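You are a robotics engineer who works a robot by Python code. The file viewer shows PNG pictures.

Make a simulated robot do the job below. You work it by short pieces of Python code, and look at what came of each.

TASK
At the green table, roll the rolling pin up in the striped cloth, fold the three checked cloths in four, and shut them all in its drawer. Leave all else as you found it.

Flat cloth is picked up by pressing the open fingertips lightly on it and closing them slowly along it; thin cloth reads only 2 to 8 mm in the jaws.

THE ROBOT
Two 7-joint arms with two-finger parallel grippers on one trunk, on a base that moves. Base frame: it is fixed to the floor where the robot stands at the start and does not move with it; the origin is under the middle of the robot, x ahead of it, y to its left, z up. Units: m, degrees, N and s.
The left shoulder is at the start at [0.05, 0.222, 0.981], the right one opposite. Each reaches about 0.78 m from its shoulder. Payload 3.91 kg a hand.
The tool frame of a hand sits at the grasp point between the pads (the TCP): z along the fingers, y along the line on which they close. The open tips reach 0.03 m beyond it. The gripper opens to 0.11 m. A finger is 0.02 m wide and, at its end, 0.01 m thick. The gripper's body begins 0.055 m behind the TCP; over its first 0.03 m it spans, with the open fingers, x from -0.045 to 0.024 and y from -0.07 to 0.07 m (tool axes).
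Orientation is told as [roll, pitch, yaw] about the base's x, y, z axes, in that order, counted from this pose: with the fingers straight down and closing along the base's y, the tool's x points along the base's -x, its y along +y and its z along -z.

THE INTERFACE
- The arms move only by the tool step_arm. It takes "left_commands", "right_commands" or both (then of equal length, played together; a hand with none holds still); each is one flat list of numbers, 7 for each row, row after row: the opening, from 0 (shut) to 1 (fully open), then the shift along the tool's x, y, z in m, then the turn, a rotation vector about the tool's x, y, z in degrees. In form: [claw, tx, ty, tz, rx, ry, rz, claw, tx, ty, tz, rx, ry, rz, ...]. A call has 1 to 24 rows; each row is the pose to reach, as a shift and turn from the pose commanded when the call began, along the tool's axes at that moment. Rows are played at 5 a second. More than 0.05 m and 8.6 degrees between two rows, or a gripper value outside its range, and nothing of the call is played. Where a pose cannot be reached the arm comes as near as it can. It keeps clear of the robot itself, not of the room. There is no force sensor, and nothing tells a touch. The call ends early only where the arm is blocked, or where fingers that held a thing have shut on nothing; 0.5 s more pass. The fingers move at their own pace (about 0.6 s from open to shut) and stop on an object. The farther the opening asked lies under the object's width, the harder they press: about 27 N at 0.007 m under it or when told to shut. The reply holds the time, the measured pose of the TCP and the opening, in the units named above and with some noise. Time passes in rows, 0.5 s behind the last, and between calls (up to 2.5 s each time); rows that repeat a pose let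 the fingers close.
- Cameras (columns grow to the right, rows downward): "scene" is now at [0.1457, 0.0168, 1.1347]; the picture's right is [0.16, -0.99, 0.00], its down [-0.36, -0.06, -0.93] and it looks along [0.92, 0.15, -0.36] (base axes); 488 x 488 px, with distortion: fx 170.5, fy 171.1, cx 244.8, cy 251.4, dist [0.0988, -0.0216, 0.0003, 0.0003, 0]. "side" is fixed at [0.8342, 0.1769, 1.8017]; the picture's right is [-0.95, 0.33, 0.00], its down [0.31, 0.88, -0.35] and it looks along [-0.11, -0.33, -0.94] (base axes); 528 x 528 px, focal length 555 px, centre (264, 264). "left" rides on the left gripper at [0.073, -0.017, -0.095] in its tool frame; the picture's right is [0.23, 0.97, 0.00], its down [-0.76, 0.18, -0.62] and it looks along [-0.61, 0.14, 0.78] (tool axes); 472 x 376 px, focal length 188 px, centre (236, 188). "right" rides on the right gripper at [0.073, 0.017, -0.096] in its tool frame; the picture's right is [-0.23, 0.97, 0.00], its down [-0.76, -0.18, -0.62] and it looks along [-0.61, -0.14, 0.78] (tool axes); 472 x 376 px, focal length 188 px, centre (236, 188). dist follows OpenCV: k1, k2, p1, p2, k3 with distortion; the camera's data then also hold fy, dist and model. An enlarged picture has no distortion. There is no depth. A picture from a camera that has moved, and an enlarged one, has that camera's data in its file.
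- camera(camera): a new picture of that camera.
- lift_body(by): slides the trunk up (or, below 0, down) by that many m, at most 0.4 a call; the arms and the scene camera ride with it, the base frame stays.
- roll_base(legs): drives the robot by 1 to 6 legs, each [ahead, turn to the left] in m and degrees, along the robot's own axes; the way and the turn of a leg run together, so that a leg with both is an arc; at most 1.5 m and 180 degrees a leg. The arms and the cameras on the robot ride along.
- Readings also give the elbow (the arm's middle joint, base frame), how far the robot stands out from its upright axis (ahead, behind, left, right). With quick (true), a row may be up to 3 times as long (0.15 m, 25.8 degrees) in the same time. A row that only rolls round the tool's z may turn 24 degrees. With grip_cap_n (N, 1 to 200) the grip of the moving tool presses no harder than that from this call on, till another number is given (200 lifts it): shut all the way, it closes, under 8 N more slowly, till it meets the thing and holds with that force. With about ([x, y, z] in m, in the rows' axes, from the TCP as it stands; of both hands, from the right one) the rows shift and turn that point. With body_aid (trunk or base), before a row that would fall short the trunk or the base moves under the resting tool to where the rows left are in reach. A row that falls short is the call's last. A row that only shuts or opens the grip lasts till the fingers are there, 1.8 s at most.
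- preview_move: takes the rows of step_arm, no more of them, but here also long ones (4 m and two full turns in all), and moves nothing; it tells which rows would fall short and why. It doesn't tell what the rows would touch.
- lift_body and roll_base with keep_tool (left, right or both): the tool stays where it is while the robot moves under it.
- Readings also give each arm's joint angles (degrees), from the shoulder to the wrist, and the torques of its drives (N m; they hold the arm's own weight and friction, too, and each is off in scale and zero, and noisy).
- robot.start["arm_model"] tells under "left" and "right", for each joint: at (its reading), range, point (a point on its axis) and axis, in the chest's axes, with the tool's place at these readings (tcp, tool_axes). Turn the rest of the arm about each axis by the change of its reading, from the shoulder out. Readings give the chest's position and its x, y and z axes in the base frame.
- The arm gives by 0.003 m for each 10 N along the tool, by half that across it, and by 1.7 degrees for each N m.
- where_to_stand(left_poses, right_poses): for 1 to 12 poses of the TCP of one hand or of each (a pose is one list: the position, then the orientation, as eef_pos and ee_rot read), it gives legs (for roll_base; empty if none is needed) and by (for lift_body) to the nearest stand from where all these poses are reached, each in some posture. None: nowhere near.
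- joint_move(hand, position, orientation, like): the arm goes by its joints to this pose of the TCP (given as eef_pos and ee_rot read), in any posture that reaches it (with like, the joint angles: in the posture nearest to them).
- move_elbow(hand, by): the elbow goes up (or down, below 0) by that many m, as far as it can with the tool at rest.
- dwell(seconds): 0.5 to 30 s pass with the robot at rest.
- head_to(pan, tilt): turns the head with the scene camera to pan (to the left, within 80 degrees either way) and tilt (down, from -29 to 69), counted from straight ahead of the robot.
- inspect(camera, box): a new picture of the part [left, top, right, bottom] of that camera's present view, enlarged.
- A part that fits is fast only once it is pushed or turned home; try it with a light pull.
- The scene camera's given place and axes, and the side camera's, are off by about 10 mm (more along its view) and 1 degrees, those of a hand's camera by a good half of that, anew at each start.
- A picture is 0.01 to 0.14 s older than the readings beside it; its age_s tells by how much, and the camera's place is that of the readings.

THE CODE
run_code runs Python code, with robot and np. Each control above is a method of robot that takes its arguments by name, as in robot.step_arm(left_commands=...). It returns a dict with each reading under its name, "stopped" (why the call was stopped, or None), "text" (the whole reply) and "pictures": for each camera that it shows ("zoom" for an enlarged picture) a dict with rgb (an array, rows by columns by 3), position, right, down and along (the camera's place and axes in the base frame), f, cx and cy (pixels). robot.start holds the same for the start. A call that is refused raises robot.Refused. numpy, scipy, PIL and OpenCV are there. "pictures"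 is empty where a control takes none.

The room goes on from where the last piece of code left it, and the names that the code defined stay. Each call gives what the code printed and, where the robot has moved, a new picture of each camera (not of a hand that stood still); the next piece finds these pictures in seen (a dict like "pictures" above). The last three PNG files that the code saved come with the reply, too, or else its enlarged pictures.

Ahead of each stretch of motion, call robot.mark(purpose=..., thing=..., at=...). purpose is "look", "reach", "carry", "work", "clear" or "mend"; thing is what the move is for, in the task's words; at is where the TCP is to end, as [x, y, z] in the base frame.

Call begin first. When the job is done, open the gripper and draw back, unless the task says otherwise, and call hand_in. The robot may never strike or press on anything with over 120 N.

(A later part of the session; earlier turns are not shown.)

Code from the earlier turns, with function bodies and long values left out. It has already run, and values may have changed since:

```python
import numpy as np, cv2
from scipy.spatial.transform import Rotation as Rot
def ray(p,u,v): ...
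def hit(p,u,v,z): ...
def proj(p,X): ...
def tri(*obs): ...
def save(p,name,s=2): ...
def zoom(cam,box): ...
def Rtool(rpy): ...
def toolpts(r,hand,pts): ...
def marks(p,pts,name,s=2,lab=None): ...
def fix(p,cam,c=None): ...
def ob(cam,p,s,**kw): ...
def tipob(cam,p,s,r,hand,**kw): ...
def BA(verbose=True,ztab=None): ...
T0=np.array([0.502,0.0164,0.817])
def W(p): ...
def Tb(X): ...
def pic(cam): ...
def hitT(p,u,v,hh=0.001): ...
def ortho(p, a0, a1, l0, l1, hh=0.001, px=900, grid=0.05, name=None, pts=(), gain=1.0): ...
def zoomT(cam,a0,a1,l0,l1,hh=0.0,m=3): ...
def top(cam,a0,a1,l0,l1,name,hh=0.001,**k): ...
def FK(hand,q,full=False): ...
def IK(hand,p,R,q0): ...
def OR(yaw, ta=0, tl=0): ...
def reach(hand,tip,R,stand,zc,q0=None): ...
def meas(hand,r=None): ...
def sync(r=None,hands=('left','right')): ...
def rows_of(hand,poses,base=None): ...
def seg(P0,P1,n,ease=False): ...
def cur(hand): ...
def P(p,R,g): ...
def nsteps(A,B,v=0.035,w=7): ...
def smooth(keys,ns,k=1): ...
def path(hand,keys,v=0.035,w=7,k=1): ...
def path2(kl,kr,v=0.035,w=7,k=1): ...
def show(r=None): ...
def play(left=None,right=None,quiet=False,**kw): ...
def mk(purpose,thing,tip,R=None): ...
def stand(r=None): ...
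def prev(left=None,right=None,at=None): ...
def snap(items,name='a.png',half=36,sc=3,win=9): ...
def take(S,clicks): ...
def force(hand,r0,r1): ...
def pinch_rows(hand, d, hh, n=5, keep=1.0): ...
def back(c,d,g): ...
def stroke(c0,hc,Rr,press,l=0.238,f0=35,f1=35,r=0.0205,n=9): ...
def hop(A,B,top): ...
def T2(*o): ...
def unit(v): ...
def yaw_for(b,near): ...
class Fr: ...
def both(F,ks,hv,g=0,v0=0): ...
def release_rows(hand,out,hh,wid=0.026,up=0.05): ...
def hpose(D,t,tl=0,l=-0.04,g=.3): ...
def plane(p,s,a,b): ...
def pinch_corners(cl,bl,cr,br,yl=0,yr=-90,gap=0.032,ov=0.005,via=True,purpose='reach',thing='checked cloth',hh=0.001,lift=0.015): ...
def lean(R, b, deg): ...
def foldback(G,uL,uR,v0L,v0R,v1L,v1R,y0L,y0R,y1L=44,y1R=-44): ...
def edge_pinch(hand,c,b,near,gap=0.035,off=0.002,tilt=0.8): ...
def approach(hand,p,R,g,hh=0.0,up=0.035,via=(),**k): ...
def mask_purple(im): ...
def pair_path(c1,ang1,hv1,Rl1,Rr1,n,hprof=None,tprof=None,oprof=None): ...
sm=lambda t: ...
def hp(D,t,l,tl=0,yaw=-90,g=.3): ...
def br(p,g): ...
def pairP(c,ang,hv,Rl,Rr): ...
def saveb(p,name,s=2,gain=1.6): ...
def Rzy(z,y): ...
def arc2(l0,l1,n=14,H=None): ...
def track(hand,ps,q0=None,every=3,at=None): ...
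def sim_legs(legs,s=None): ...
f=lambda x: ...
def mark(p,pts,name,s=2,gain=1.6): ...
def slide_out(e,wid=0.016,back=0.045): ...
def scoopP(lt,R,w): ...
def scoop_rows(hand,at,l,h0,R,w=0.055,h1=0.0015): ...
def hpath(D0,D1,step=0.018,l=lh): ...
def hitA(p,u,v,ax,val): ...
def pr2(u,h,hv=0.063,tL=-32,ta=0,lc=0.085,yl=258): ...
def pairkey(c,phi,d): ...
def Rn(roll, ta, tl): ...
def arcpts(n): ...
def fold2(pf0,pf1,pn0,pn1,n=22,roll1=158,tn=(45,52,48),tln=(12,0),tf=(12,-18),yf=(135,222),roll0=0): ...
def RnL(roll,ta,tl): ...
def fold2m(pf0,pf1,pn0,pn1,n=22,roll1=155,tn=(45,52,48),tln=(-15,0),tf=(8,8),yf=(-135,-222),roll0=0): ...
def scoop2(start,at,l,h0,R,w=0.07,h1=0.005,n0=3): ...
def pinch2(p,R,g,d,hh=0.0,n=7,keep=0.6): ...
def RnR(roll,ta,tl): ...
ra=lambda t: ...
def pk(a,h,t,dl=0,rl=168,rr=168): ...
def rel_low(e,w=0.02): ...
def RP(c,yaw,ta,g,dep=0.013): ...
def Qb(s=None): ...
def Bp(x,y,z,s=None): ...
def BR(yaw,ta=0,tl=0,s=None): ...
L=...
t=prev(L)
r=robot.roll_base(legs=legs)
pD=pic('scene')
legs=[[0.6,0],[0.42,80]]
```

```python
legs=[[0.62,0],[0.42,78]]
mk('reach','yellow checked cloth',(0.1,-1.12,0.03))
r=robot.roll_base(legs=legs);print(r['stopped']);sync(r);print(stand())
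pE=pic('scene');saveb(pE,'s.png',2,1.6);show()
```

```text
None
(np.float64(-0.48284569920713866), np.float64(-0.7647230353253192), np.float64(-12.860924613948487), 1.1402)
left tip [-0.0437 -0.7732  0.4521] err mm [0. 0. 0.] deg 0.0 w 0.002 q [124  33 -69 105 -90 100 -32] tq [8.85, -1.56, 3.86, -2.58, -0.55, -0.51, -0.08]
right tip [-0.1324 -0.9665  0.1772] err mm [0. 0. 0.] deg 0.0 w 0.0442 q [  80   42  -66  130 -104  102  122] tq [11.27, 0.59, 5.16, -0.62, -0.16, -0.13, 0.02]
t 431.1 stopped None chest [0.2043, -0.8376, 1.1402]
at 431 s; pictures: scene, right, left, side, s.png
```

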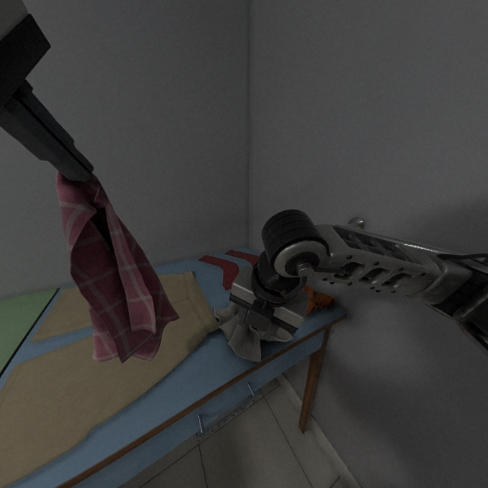

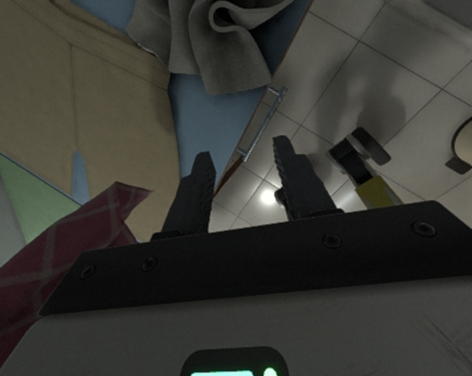

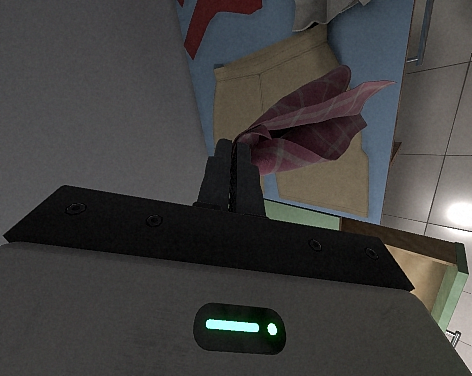

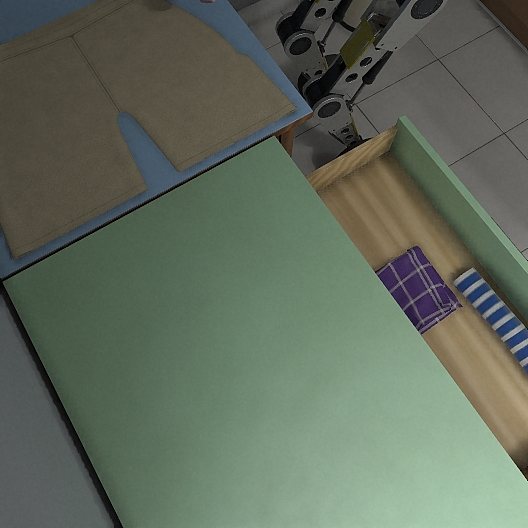

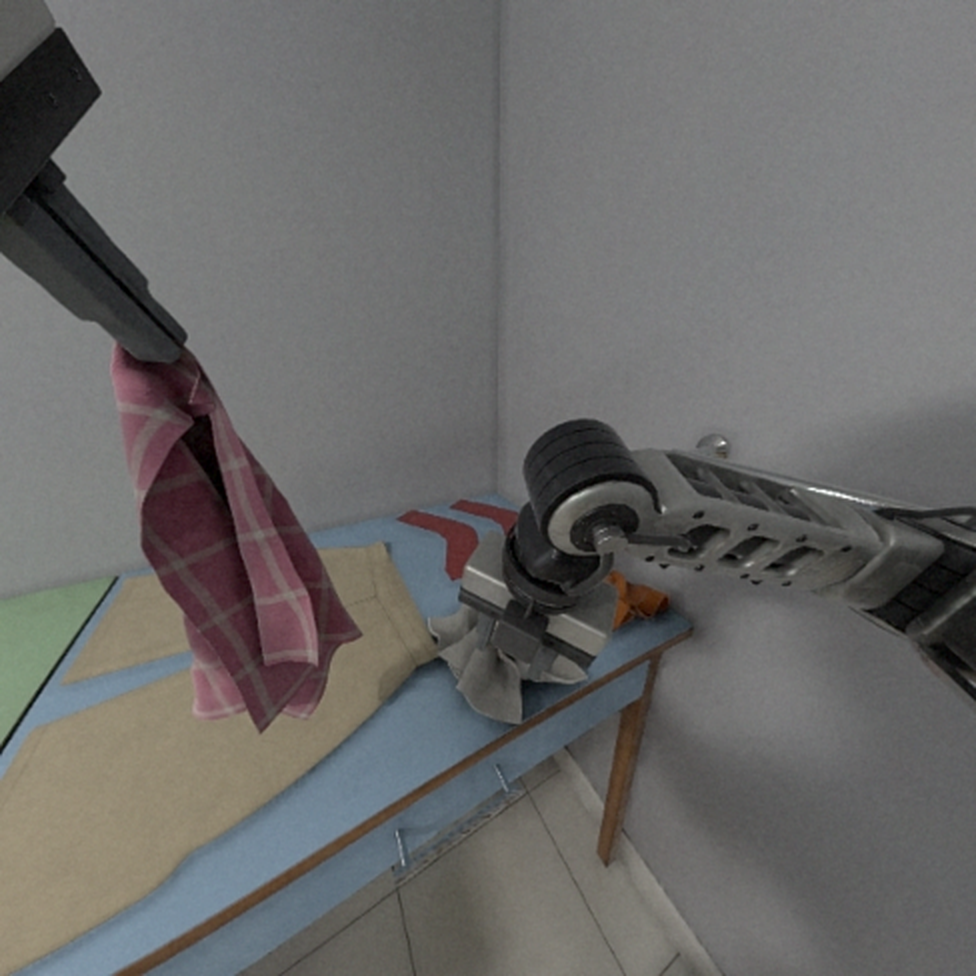

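```python
print(Tb(r['right_elbow']))
R_=path('right',[P((0.06,-1.10,0.15),OR(-195,14,-4),0.42)])
track('right',R_+[P((0.12,-1.15,0.01),OR(-195,14,-4),0.42)],every=3);t=prev(right=R_)
if 'every row' in t:
    r16=play(right=R_)
    pr=pic('right');zr=fix(zoom('right',[90,0,390,240]),'right');saveb(zr,'zr.png',2,1.9)
    ps=pic('scene');zs=fix(zoom('scene',[210,240,340,370]),'scene');saveb(zs,'zs.png',2,1.9)
```

```text
[-0.2992 -1.2245  0.292 ]
0 [  80.   43.  -67.  124. -105.  100.  109.] 0.0 elbow [-0.304 -1.228  0.291] wrist [-0.179 -0.984  0.381]
3 [  82.   41.  -70.  101. -106.   95.   74.] 0.0 elbow [-0.293 -1.221  0.296] wrist [-0.085 -1.036  0.372]
6 [  85.   31.  -74.   71. -108.   91.   39.] 0.0 elbow [-0.258 -1.186  0.307] wrist [ 0.007 -1.085  0.363]
7 [  77.   15.  -76.   29. -110.   70.   16.] 0.0 elbow [-0.219 -1.115  0.259] wrist [ 0.067 -1.135  0.223]
every row is in reach
left tip [-0.0436 -0.7731  0.4521] err mm [0.1 0.1 0. ] deg 0.0 w 0.002 q [124  33 -69 105 -90 100 -32] tq [8.69, -0.71, 3.9, -2.44, -0.55, -0.5, -0.04]
right tip [ 0.06   -1.1002  0.15  ] err mm [ 0.  -0.2 -0. ] deg 0.2 w 0.0473 q [  85   32  -73   71 -108   91   39] tq [15.51, 0.44, 5.42, 1.04, -0.16, -0.19, 0.11]
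t 435.4 stopped None chest [0.2045, -0.8376, 1.1402]
at 436 s; pictures: scene, right, side, zr.png, zs.png
```

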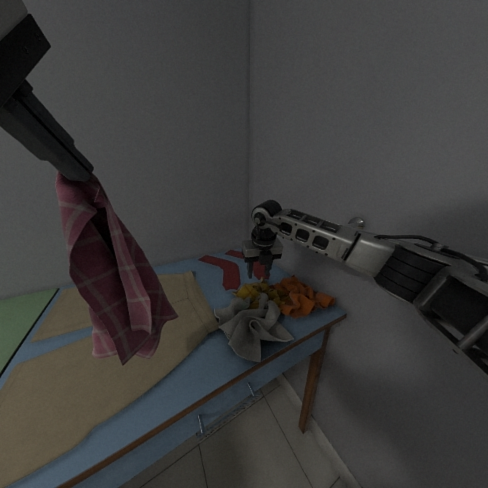

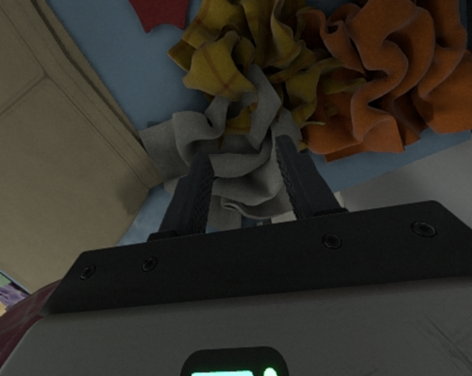

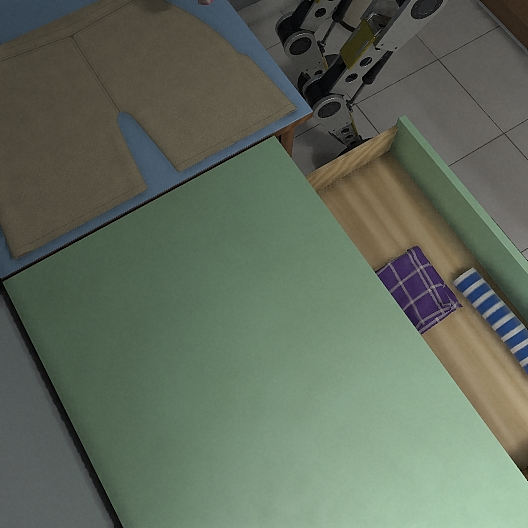

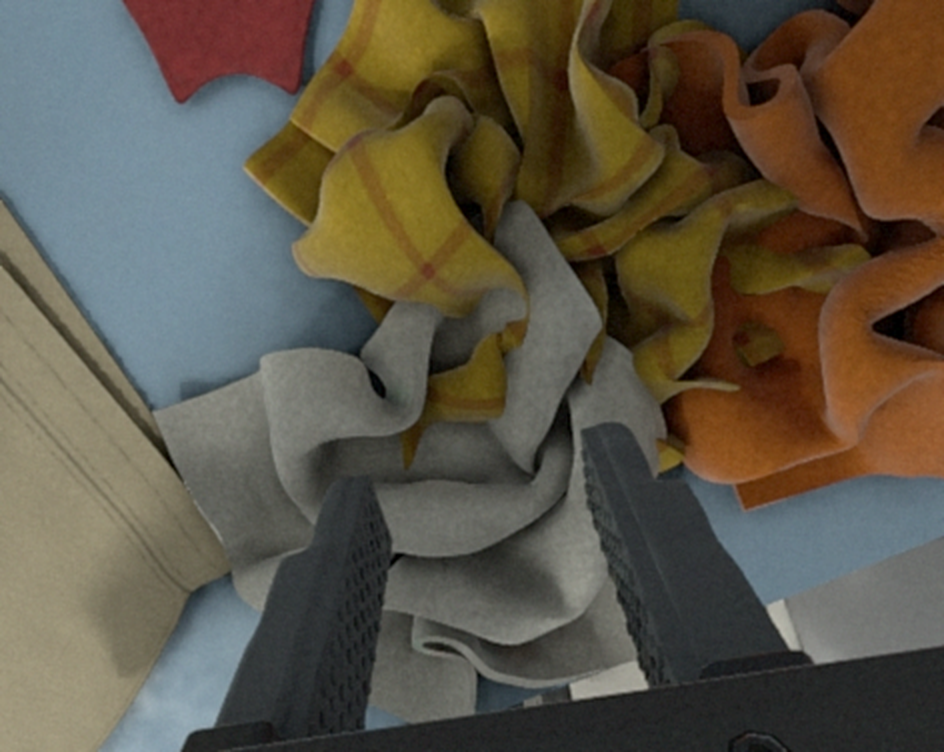

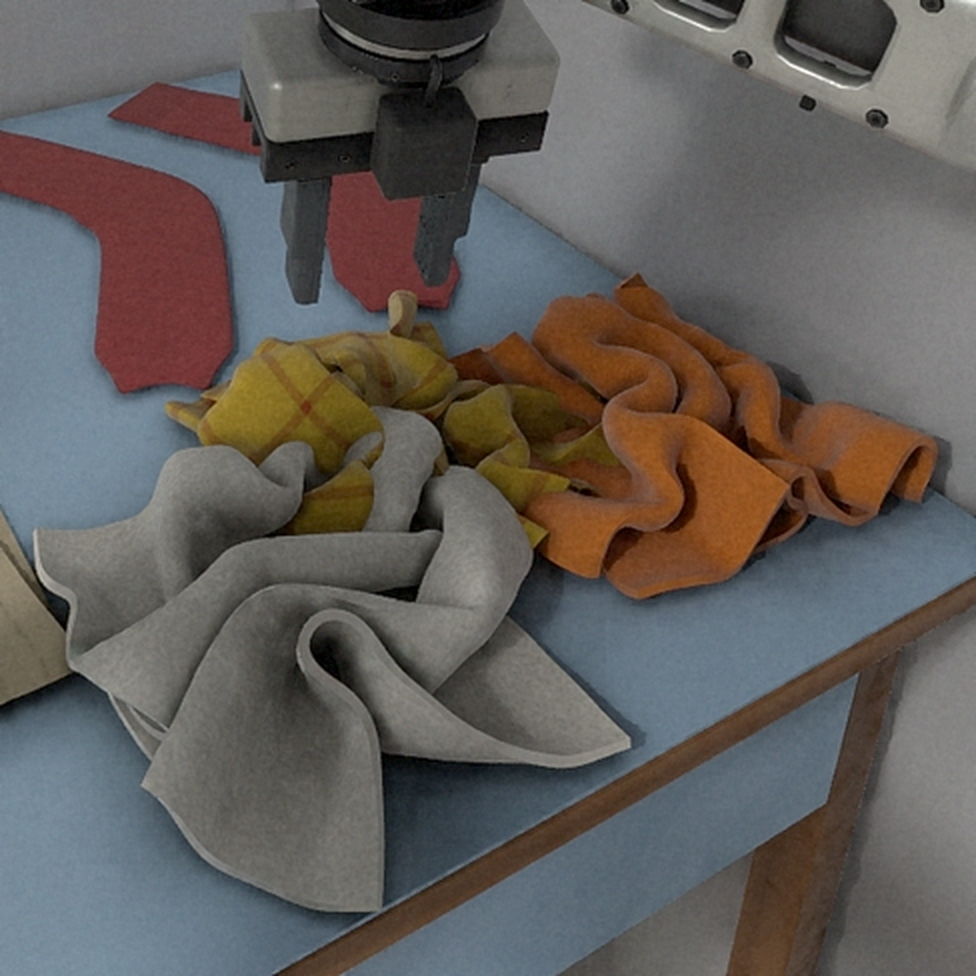

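```python
zr2=fix(zoom('right',[155,0,275,100]),'right');saveb(zr2,'zr.png',2,2.6)
zs2=fix(zoom('scene',[228,266,278,316]),'scene');saveb(zs2,'zs.png',2,2.6)
print('tipA',T2((zr,2,245,165),(zs,2,168,408)))
print('cross',T2((zr,2,428,271),(zs,2,305,407)))
print('tipB',T2((zr,2,295,250),(zs,2,200,428)))
print('sock',T2((zr,2,179,102),(zs,2,122,392)),T2((zr,2,297,93),(zs,2,210,388)))
print('tipC',T2((zr,2,738,386),(zs,2,570,480)))
```

```text
tipA (array([ 0.1859, -1.0576,  0.011 ]), [0.0011, 0.0011])
cross (array([ 0.1176, -1.1046,  0.0399]), [0.0, 0.0])
tipB (array([ 0.1507, -1.0605,  0.0208]), [0.0005, 0.0005])
sock (array([ 0.2177, -1.0447,  0.0048]), [0.0002, 0.0002]) (array([ 0.1965, -1.088 ,  0.0062]), [0.0012, 0.0012])
tipC (array([ 0.023 , -1.1968,  0.0258]), [0.0009, 0.0009])
at 436 s; pictures: zr.png, zs.png
```

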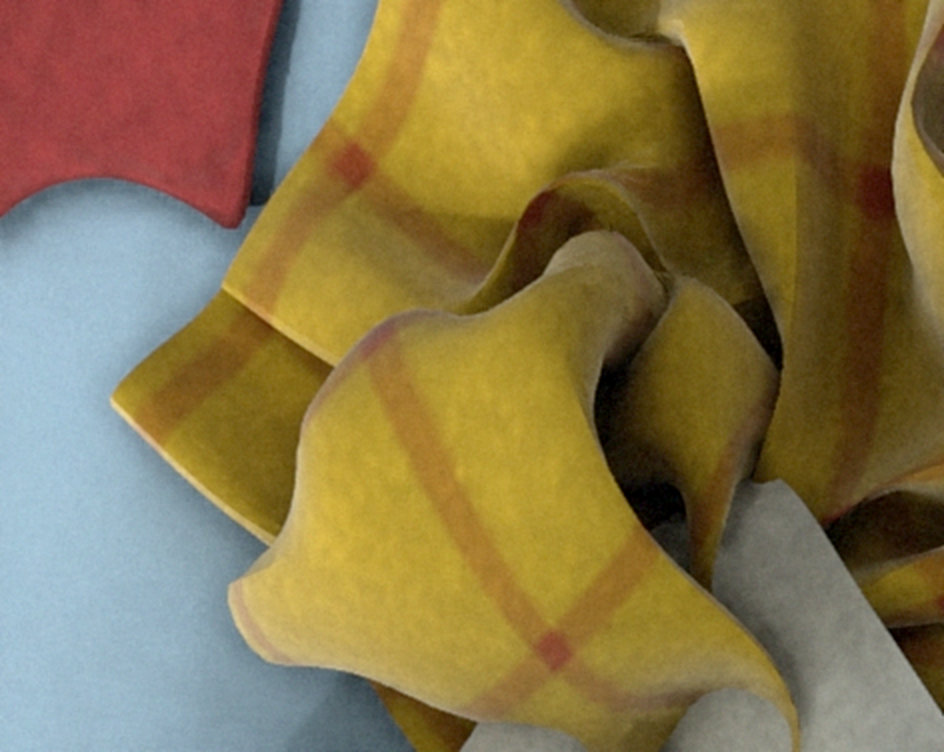

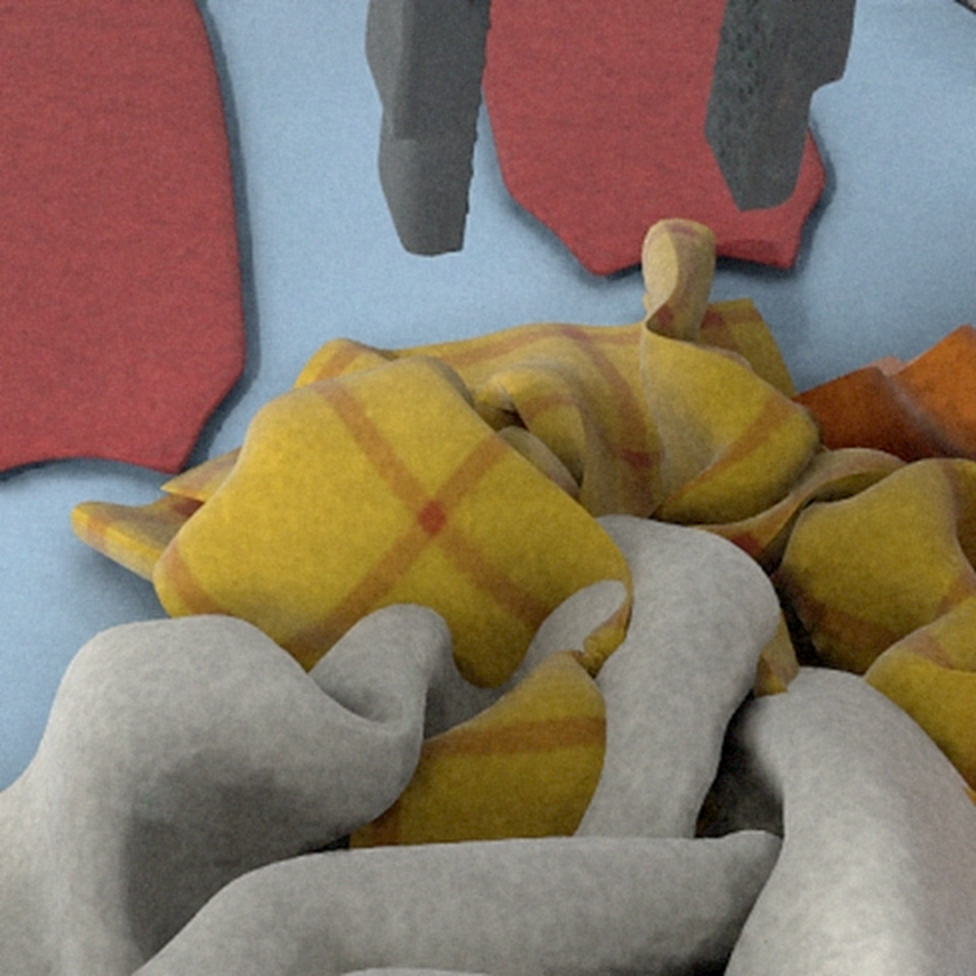

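```python
print(T2((zs2,2,645,325),(zr,2,572,62)),hitT(zs2,375,150,0.004),hitT(zs2,300,137,0.005),hitT(zs2,395,133,0.005))
Rg=OR(-195,22,-7)
R_=path('right',[P((0.135,-1.175,0.11),Rg,0.42)])
track('right',R_+[P((0.15,-1.2,0.03),Rg,0.42)],every=3);t=prev(right=R_)
if 'every row' in t:
    r17=play(right=R_)
    pr=pic('right');zr=fix(zoom('right',[140,20,340,180]),'right');saveb(zr,'zr.png',2,2.4)
    zs=fix(zoom('scene',[238,258,288,308]),'scene');saveb(zs,'zs.png',2,2.4)
```

```text
(array([ 0.1465, -1.174 ,  0.0448]), [0.0005, 0.0005]) [ 0.1915 -1.2359  0.004 ] [ 0.2167 -1.2098  0.005 ] [ 0.1974 -1.2517  0.005 ]
0 [  84.   30.  -73.   66. -110.   87.   35.] 0.0 elbow [-0.254 -1.183  0.302] wrist [ 0.018 -1.101  0.351]
3 [  83.   24.  -74.   44. -113.   73.   21.] 0.0 elbow [-0.235 -1.156  0.294] wrist [ 0.053 -1.149  0.312]
4 [  80.    9.  -71.    9. -110.   60.    2.] 0.0 elbow [-0.204 -1.087  0.276] wrist [ 0.068 -1.174  0.232]
every row is in reach
left tip [-0.0438 -0.7732  0.4523] err mm [-0.1  0.   0.2] deg 0.0 w 0.002 q [124  33 -69 105 -90 100 -32] tq [8.85, -1.0, 4.07, -2.45, -0.57, -0.5, -0.06]
right tip [ 0.135  -1.1753  0.1102] err mm [-0.  -0.3  0.2] deg 0.3 w 0.0473 q [  83   24  -74   43 -113   74   21] tq [17.94, -0.56, 4.07, 1.09, -0.06, -0.44, 0.04]
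t 437.1 stopped None chest [0.2044, -0.8377, 1.1402]
at 437 s; pictures: scene, right, side, zr.png, zs.png
```

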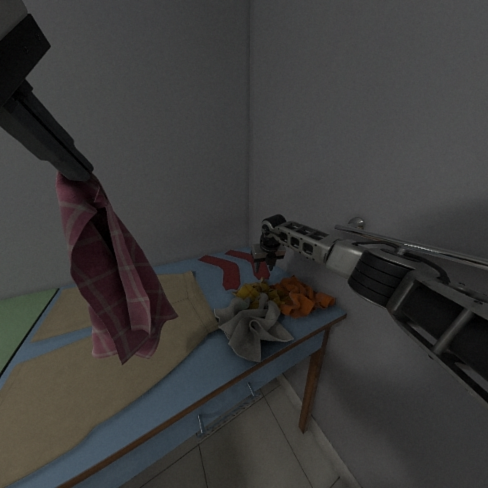

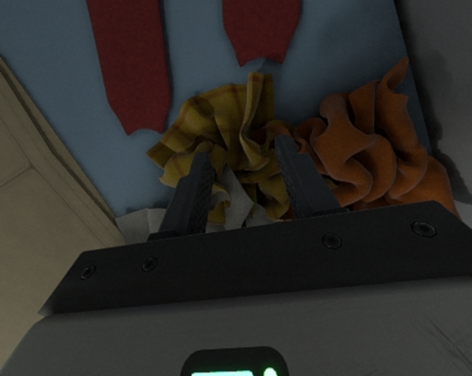

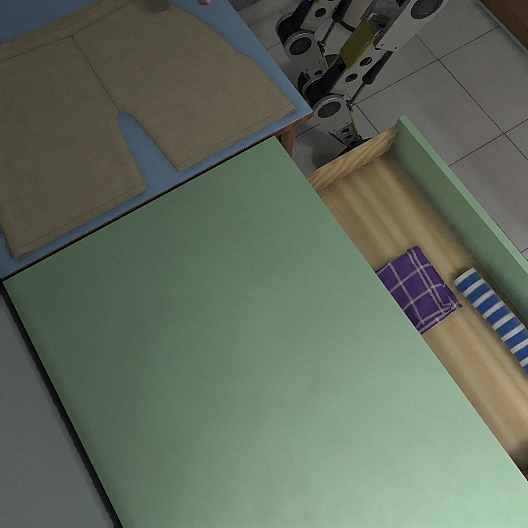

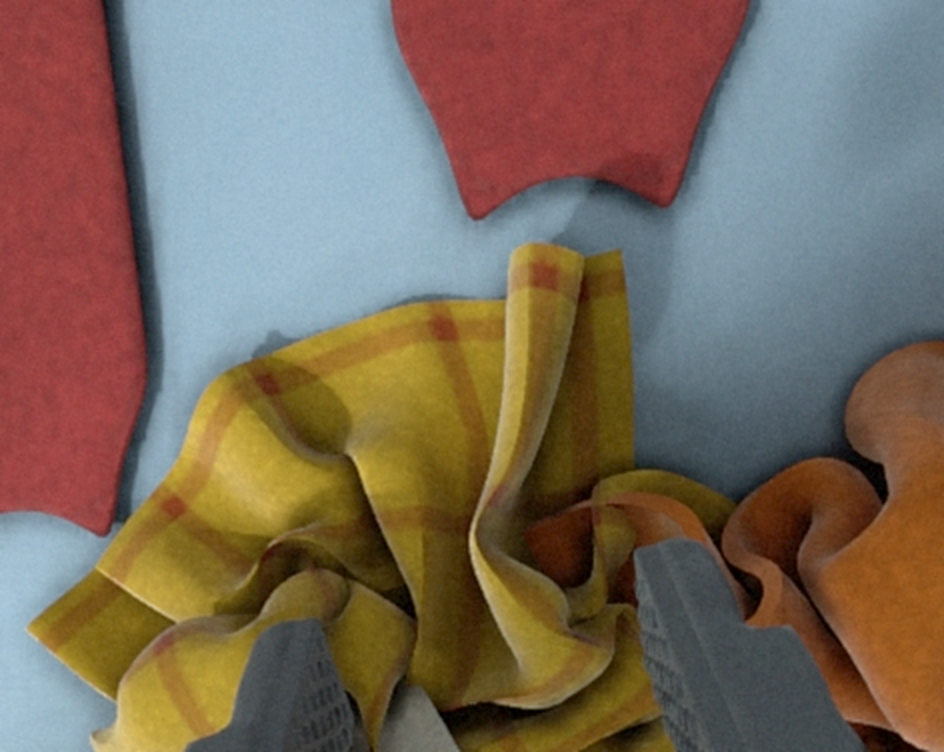

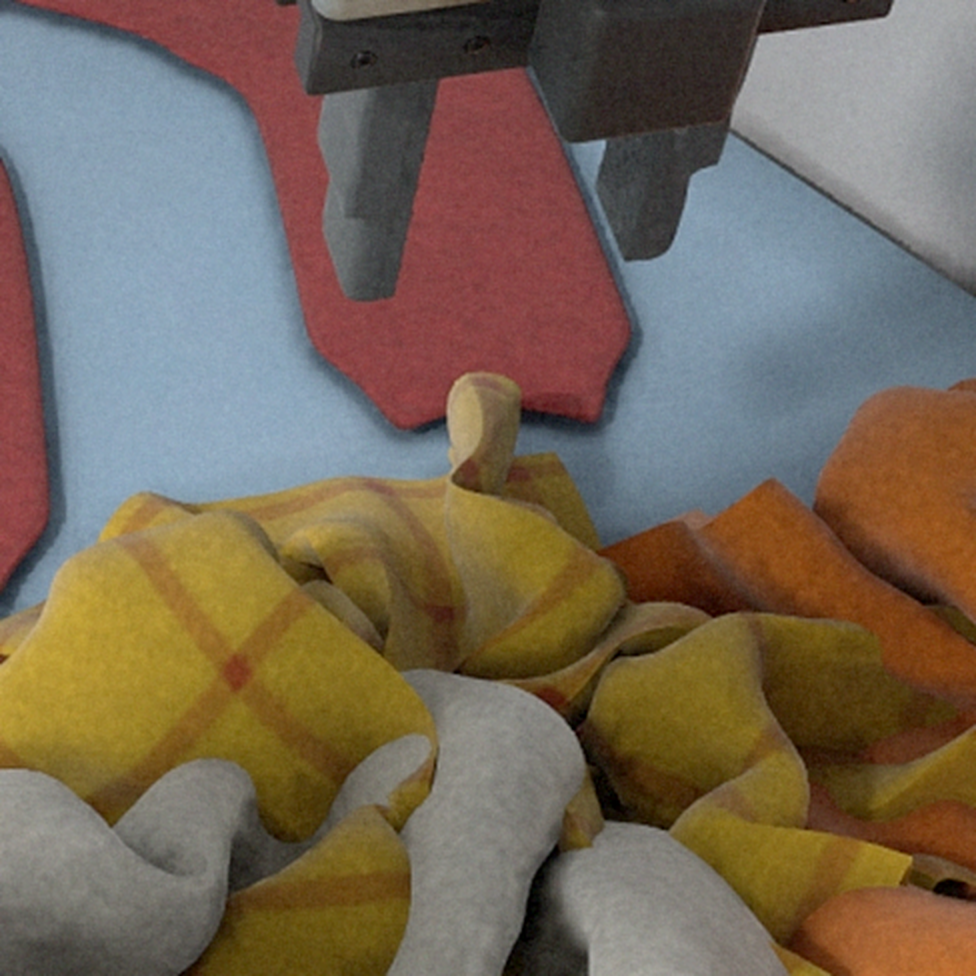

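```python
top_,_=T2((zr,2,545,262),(zs,2,485,378));print(top_,_)
print('corner',T2((zr,2,622,250),(zs,2,555,455)),'notch',T2((zr,2,495,497),(zs,2,468,470)),'sock',T2((zr,2,476,218),(zs,2,400,428)))
for ta in(28,32,36):
    Rg=OR(-200,ta,-10);print(ta);track('right',[P(top_+[-0.008,0.003,-0.02],Rg,0.3)])
```

```text
[ 0.1966 -1.2179  0.0278] [0.0001, 0.0001]
corner (array([ 0.1965, -1.2396, -0.0006]), [0.0002, 0.0002]) notch (array([ 0.157 , -1.1862,  0.0367]), [0.0002, 0.0002]) sock (array([ 0.219 , -1.2103,  0.0033]), [0.0004, 0.0004])
28
0 [  77.    9.  -77.    8. -106.   46.    8.] 20.0 elbow [-0.206 -1.083  0.259] wrist [ 0.062 -1.17   0.197]
32
0 [  76.    9.  -70.    8. -111.   43.    7.] 11.6 elbow [-0.208 -1.085  0.255] wrist [ 0.059 -1.174  0.19 ]
36
0 [  75.    9.  -67.    8. -113.   40.    5.] 3.6 elbow [-0.209 -1.087  0.251] wrist [ 0.056 -1.178  0.182]
at 437 s; pictures: none, as the robot has not moved
```

```python
Rg=OR(-216,33,-14);pg=np.array([0.179,-1.2035,0.014])
R_=path('right',[P(pg-Rg[:,2]*0.03+[0,0,0.025],Rg,0.33),P(pg,Rg,0.33)],v=0.02)+[P(pg,Rg,0.2),P(pg,Rg,0.11),P(pg,Rg,0),P(pg,Rg,0)]
R_+=seg(R_[-1],P(pg+[-0.012,0.008,0.06],Rg,0),3)
track('right',R_,every=3);t=prev(right=R_)
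if 'every row' in t:
    r18=play(right=R_)
    zr=fix(zoom('right',[110,20,370,228]),'right');saveb(zr,'zr.png',2,2.2)
    zs=fix(zoom('scene',[210,240,340,370]),'scene');saveb(zs,'zs.png',2,1.9)
```

```text
0 [  81.   25.  -74.   45. -116.   69.   28.] 0.0 elbow [-0.239 -1.159  0.285] wrist [ 0.049 -1.149  0.295]
3 [  76.   25.  -75.   46. -126.   57.   49.] 0.0 elbow [-0.244 -1.159  0.259] wrist [ 0.044 -1.145  0.24 ]
6 [  74.   14.  -73.   23. -122.   47.   38.] 0.0 elbow [-0.22  -1.11   0.246] wrist [ 0.06  -1.153  0.192]
9 [  74.   14.  -73.   23. -122.   47.   38.] 0.0 elbow [-0.22  -1.11   0.246] wrist [ 0.06  -1.153  0.192]
12 [  76.   22.  -74.   39. -125.   55.   46.] 0.0 elbow [-0.235 -1.145  0.257] wrist [ 0.052 -1.148  0.232]
13 [  77.   24.  -74.   44. -125.   58.   48.] 0.0 elbow [-0.24  -1.155  0.264] wrist [ 0.048 -1.145  0.252]
every row is in reach
left tip [-0.0436 -0.7731  0.4522] err mm [0.1 0.1 0.1] deg 0.1 w 0.002 q [124  33 -69 105 -90 100 -32] tq [9.17, -1.21, 3.86, -2.66, -0.54, -0.49, -0.04]
right tip [ 0.1667 -1.1954  0.0741] err mm [-0.3  0.1  0.1] deg 0.3 w 0.002 q [  77   24  -75   44 -125   58   48] tq [17.13, -0.08, 3.99, 1.1, -0.19, -0.57, 0.02]
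t 441.8 stopped None chest [0.2044, -0.8377, 1.1402]
at 442 s; pictures: scene, right, side, zr.png, zs.png
```

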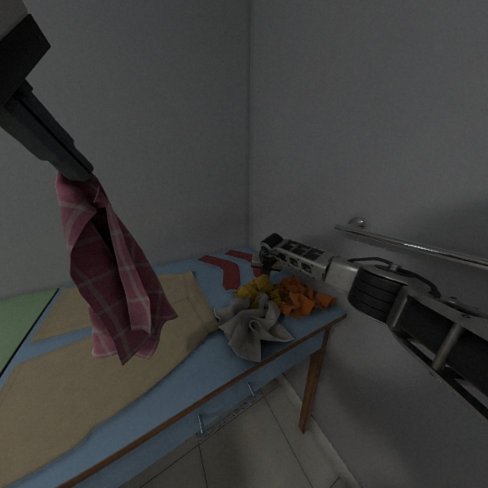

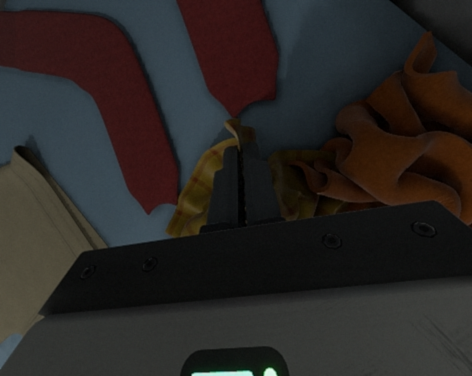

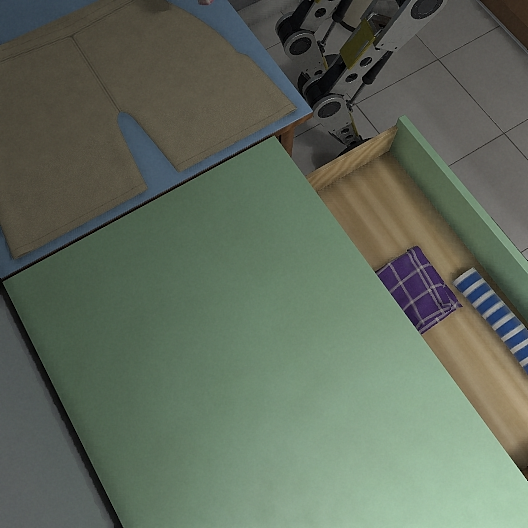

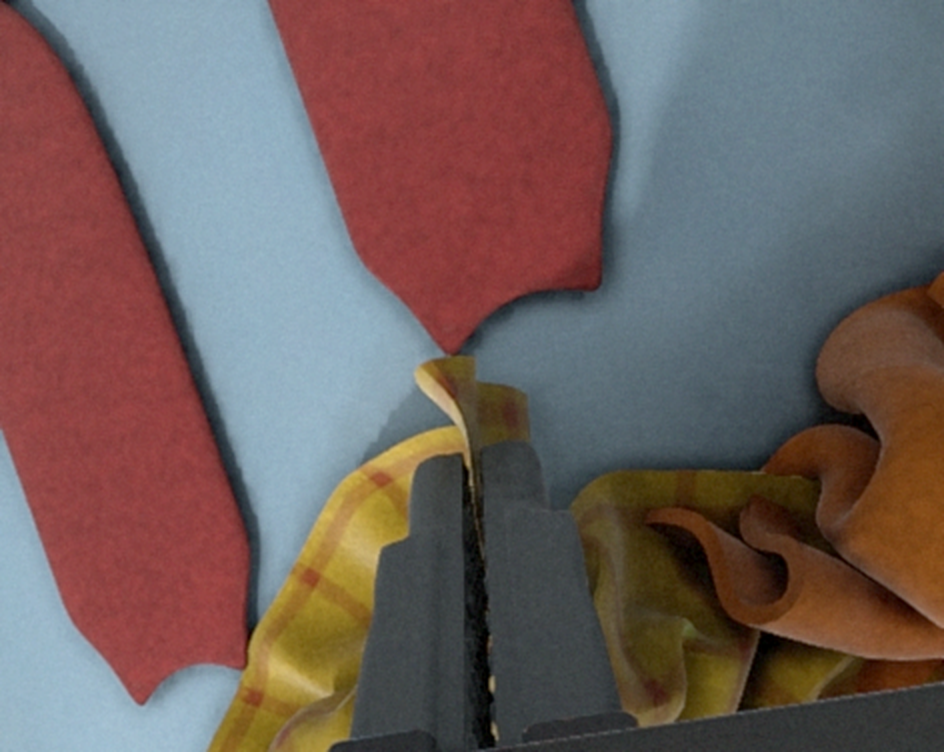

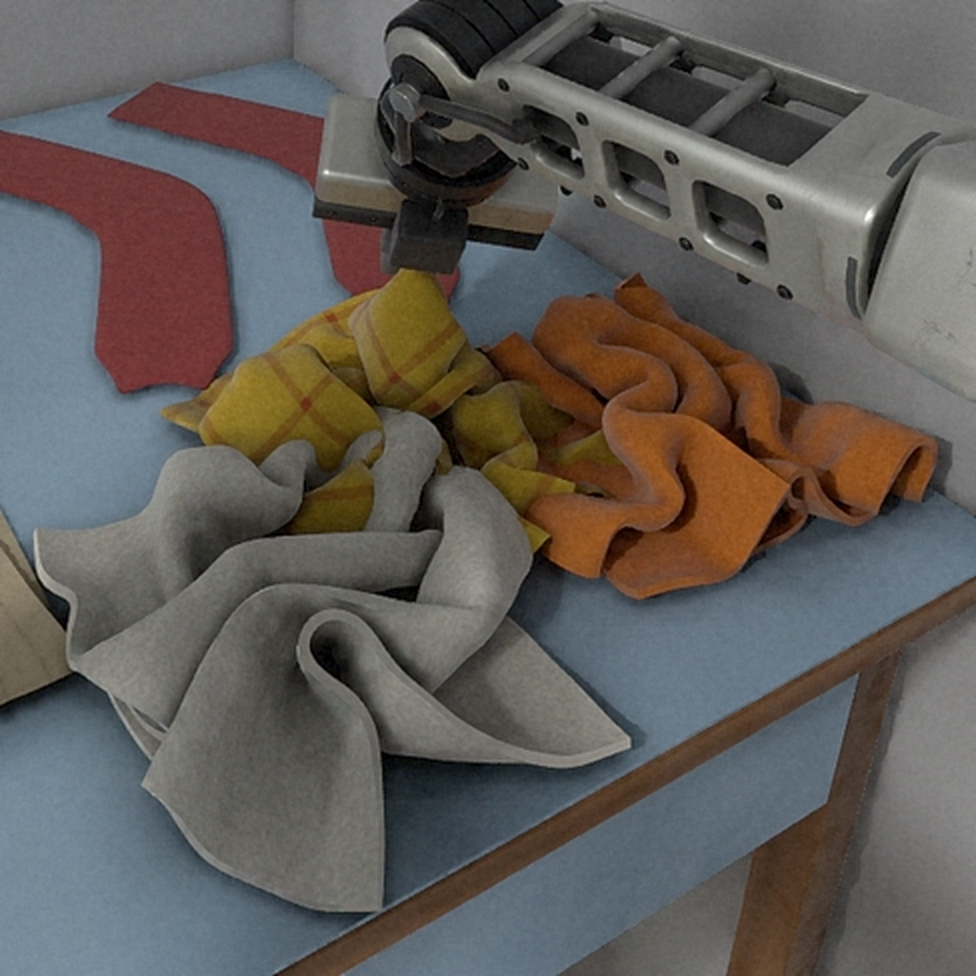

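```python
R_=path('right',[P((0.13,-1.17,0.2),OR(-216,33,-12),0),P((0.10,-1.13,0.36),OR(-214,36,-8),0),P(Bp(0.5,-0.16,1.27),BR(-200,42,4),0)],v=0.035)
track('right',R_,every=3);t=prev(right=R_)
if 'every row' in t:
    mk('carry','yellow checked cloth',R_[-1][0],R_[-1][1])
    r19=play(right=R_);print(Tb(r19['right_elbow']),r19['stands out'])
    ps=pic('scene');saveb(ps,'s.png',2,1.7)
```

```text
0 [  79.   28.  -75.   52. -124.   63.   50.] 0.0 elbow [-0.248 -1.17   0.277] wrist [ 0.039 -1.14   0.284]
3 [  87.   33.  -72.   65. -121.   76.   54.] 0.0 elbow [-0.262 -1.192  0.315] wrist [ 0.012 -1.126  0.38 ]
6 [  96.   33.  -68.   68. -116.   85.   53.] 0.0 elbow [-0.264 -1.192  0.355] wrist [-0.013 -1.111  0.474]
9 [ 103.   33.  -65.   73. -112.   93.   56.] 0.0 elbow [-0.271 -1.19   0.389] wrist [-0.054 -1.086  0.549]
12 [ 107.   36.  -61.   89. -108.  102.   68.] 0.0 elbow [-0.287 -1.2    0.407] wrist [-0.128 -1.042  0.589]
14 [ 111.   35.  -58.   95. -104.  107.   75.] 0.0 elbow [-0.292 -1.197  0.424] wrist [-0.177 -1.013  0.615]
every row is in reach
left tip [-0.0438 -0.773   0.4523] err mm [-0.   0.2  0.2] deg 0.1 w 0.002 q [124  33 -69 105 -89 101 -32] tq [9.24, -1.78, 3.94, -2.7, -0.56, -0.44, -0.04]
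right tip [-0.0309 -1.0317  0.4524] err mm [-0.   0.4  0.4] deg 0.3 w 0.002 q [117  37 -67  95 -99 102  76] tq [11.49, -1.8, 4.68, -1.7, -0.49, -0.37, 0.1]
t 445.2 stopped None chest [0.2044, -0.8377, 1.1392]
[-0.3083 -1.2018  0.442 ] [0.51, 0.29, 0.44, 0.46]
at 445 s; pictures: scene, right, side, s.png
```

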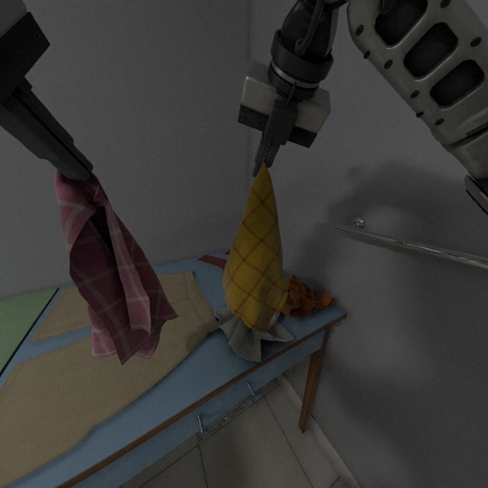

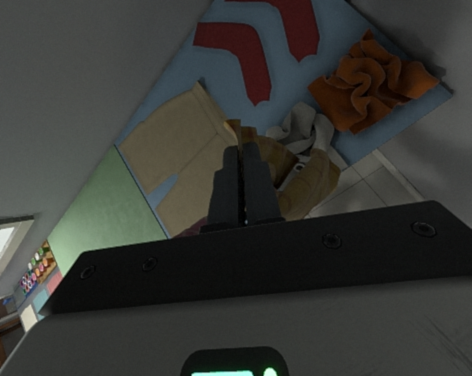

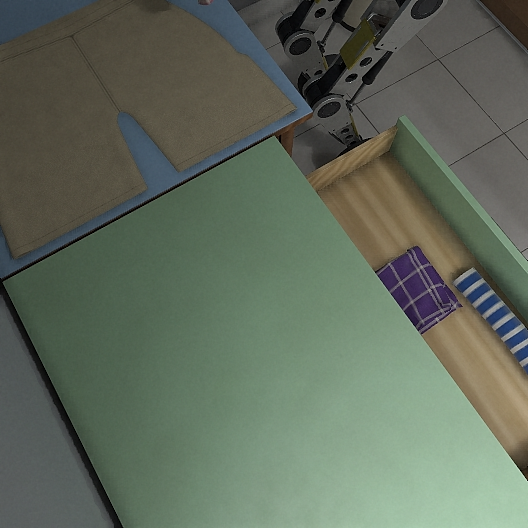

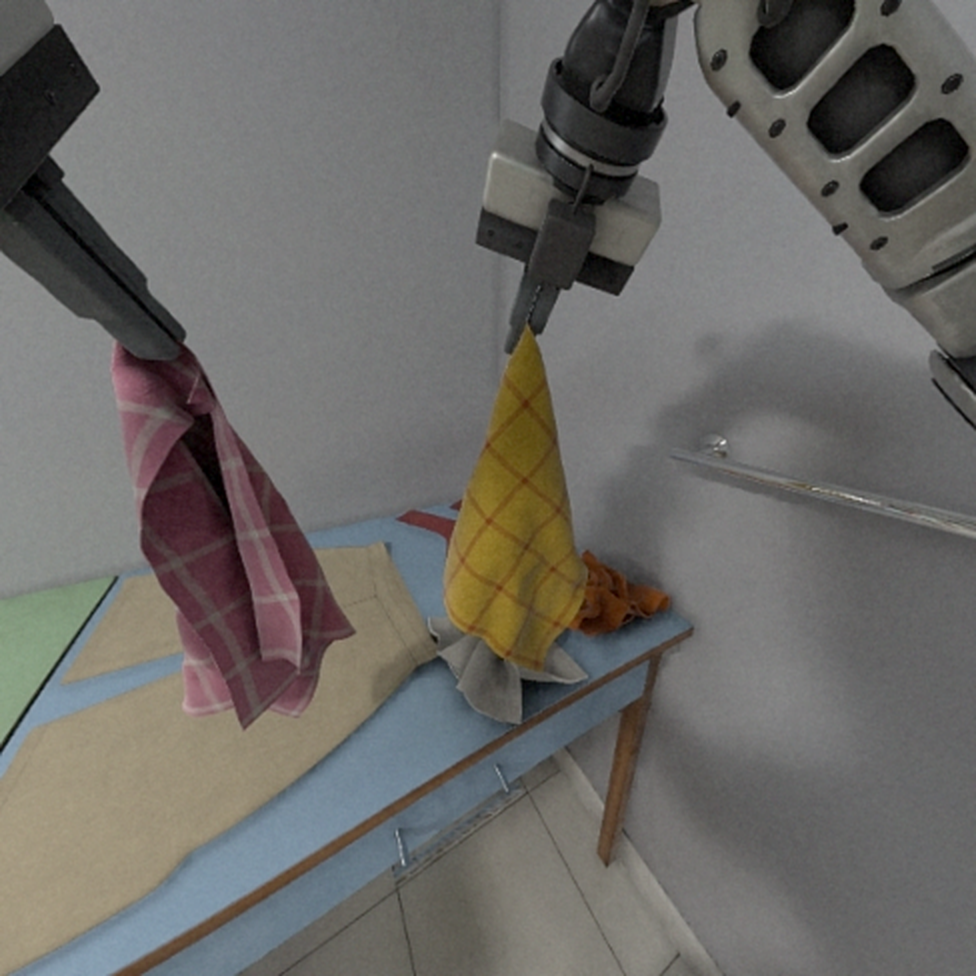

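```python
legs=[[-0.2,-67],[-0.53,0],[0,80]];print(sim_legs(legs[:1]),sim_legs(legs[:2]),sim_legs(legs))
mk('carry','pink and yellow checked cloths',(0.0,-0.1,0.45))
r=robot.roll_base(legs=legs);print(r['stopped']);sync(r);print(stand())
r=robot.lift_body(by=-0.1,keep_tool='both');print(r['stopped']);sync(r);print(stand())
r=robot.head_to(pan=0,tilt=32);sync(r);show()
ps=pic('scene');mark(ps,[(0,0.45,0),(0,-0.45,0),(0.6,0.45,0),(0.6,-0.45,0),(-0.277,0.37,-0.028),(-0.277,-0.37,-0.028),(-0.316,0.07,-0.096),(-0.316,-0.07,-0.096)],'s.png',2,1.3)
```

```text
(np.float64(-0.6130931385384185), np.float64(-0.628232630131597), np.float64(-79.8494655905505)) (np.float64(-0.7064976787500964), np.float64(-0.1065281238564024), np.float64(-79.8494655905505)) (np.float64(-0.7064976787500964), np.float64(-0.1065281238564024), np.float64(0.1505344094494947))
None
(np.float64(-0.7148805562593823), np.float64(-0.10016601360878892), np.float64(-1.027671427544072), 1.1393)
None
(np.float64(-0.7149328133447055), np.float64(-0.09994859880470806), np.float64(-1.0152699094208857), 1.0391)
left tip [-0.2833 -0.0183  0.4521] err mm [0. 0. 0.] deg 0.0 w 0.002 q [134  25 -67  82 -87 107 -44] tq [8.77, -0.74, 3.15, -2.12, -0.47, -0.64, -0.05]
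right tip [-0.217  -0.2688  0.4516] err mm [0. 0. 0.] deg 0.0 w 0.002 q [129  27 -66  72 -98 108  64] tq [11.69, -1.14, 3.74, -1.43, -0.32, -0.56, 0.03]
t 458.6 stopped None chest [-0.1718, -0.2424, 1.0391]
at 459 s; pictures: scene, right, left, side, s.png
```

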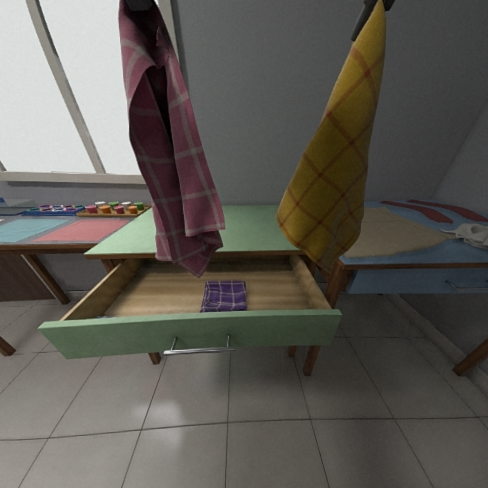

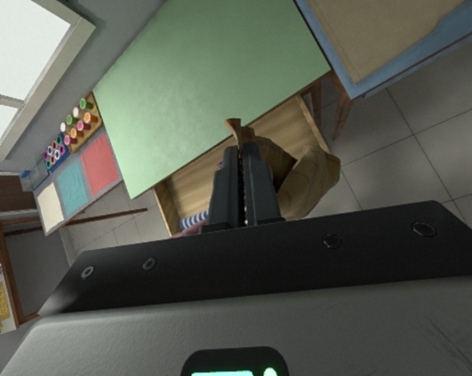

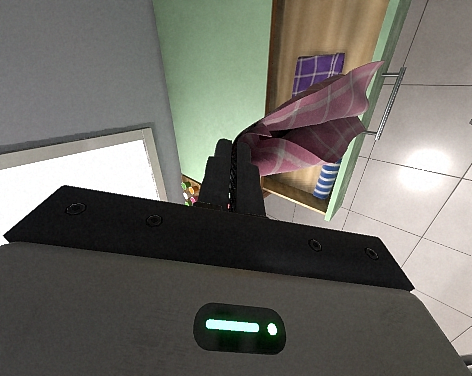

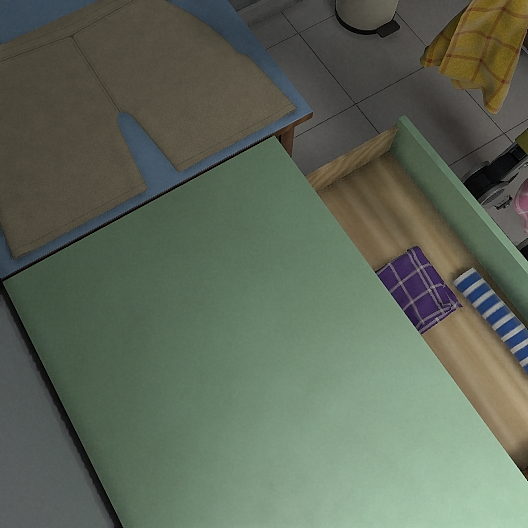

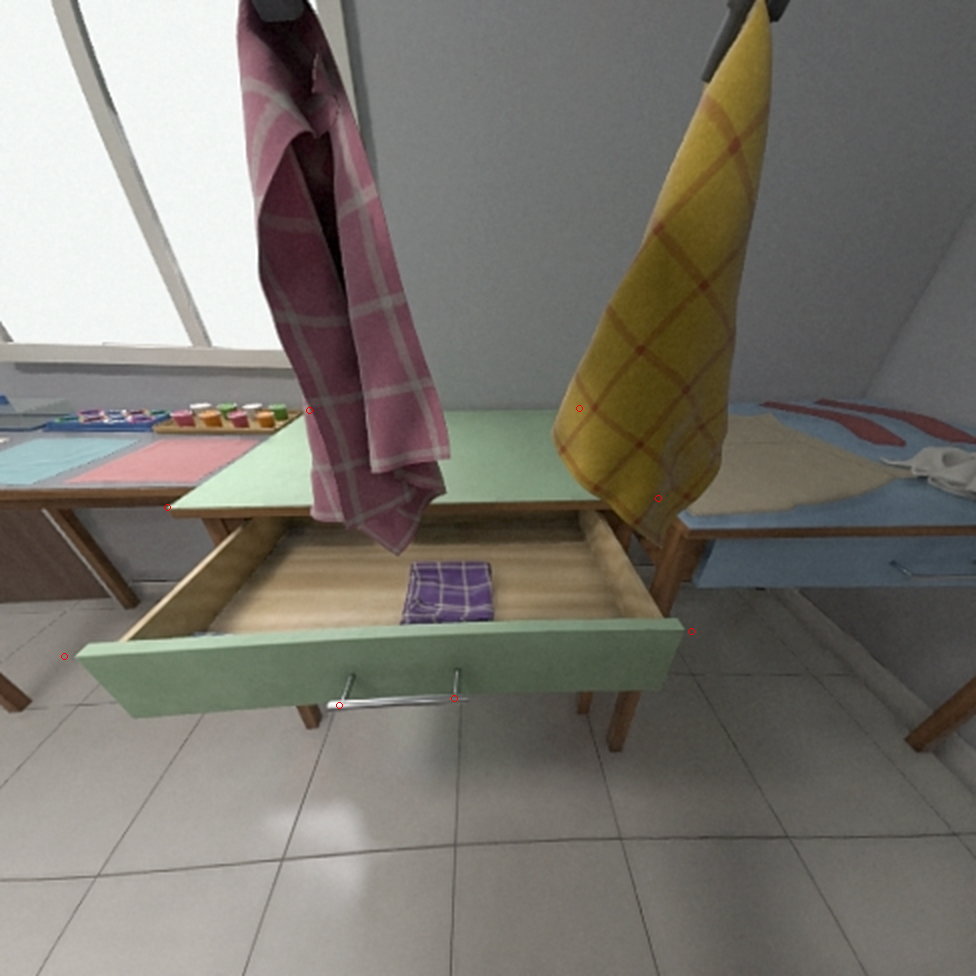

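```python
r=robot.roll_base(legs=[[0.245,1.0]]);print(r['stopped']);sync(r);print(stand());show()
ps=pic('scene');saveb(ps,'s.png',2,1.5);pd=pic('side');saveb(pd,'d.png',2,1.4)
```

```text
None
(np.float64(-0.47394556938681964), np.float64(-0.10232520343787896), np.float64(0.22332690837419988), 1.0391)
left tip [-0.0442 -0.0113  0.452 ] err mm [0. 0. 0.] deg 0.0 w 0.002 q [134  25 -67  82 -87 107 -44] tq [8.5, -0.18, 3.02, -2.34, -0.47, -0.63, -0.04]
right tip [ 0.0274 -0.2602  0.4515] err mm [0. 0. 0.] deg 0.0 w 0.002 q [129  27 -66  72 -98 108  64] tq [11.66, -0.85, 3.72, -1.66, -0.32, -0.53, 0.0]
t 460.7 stopped None chest [0.0634, -0.1903, 1.0391]
at 462 s; pictures: scene, right, left, side, s.png, d.png
```

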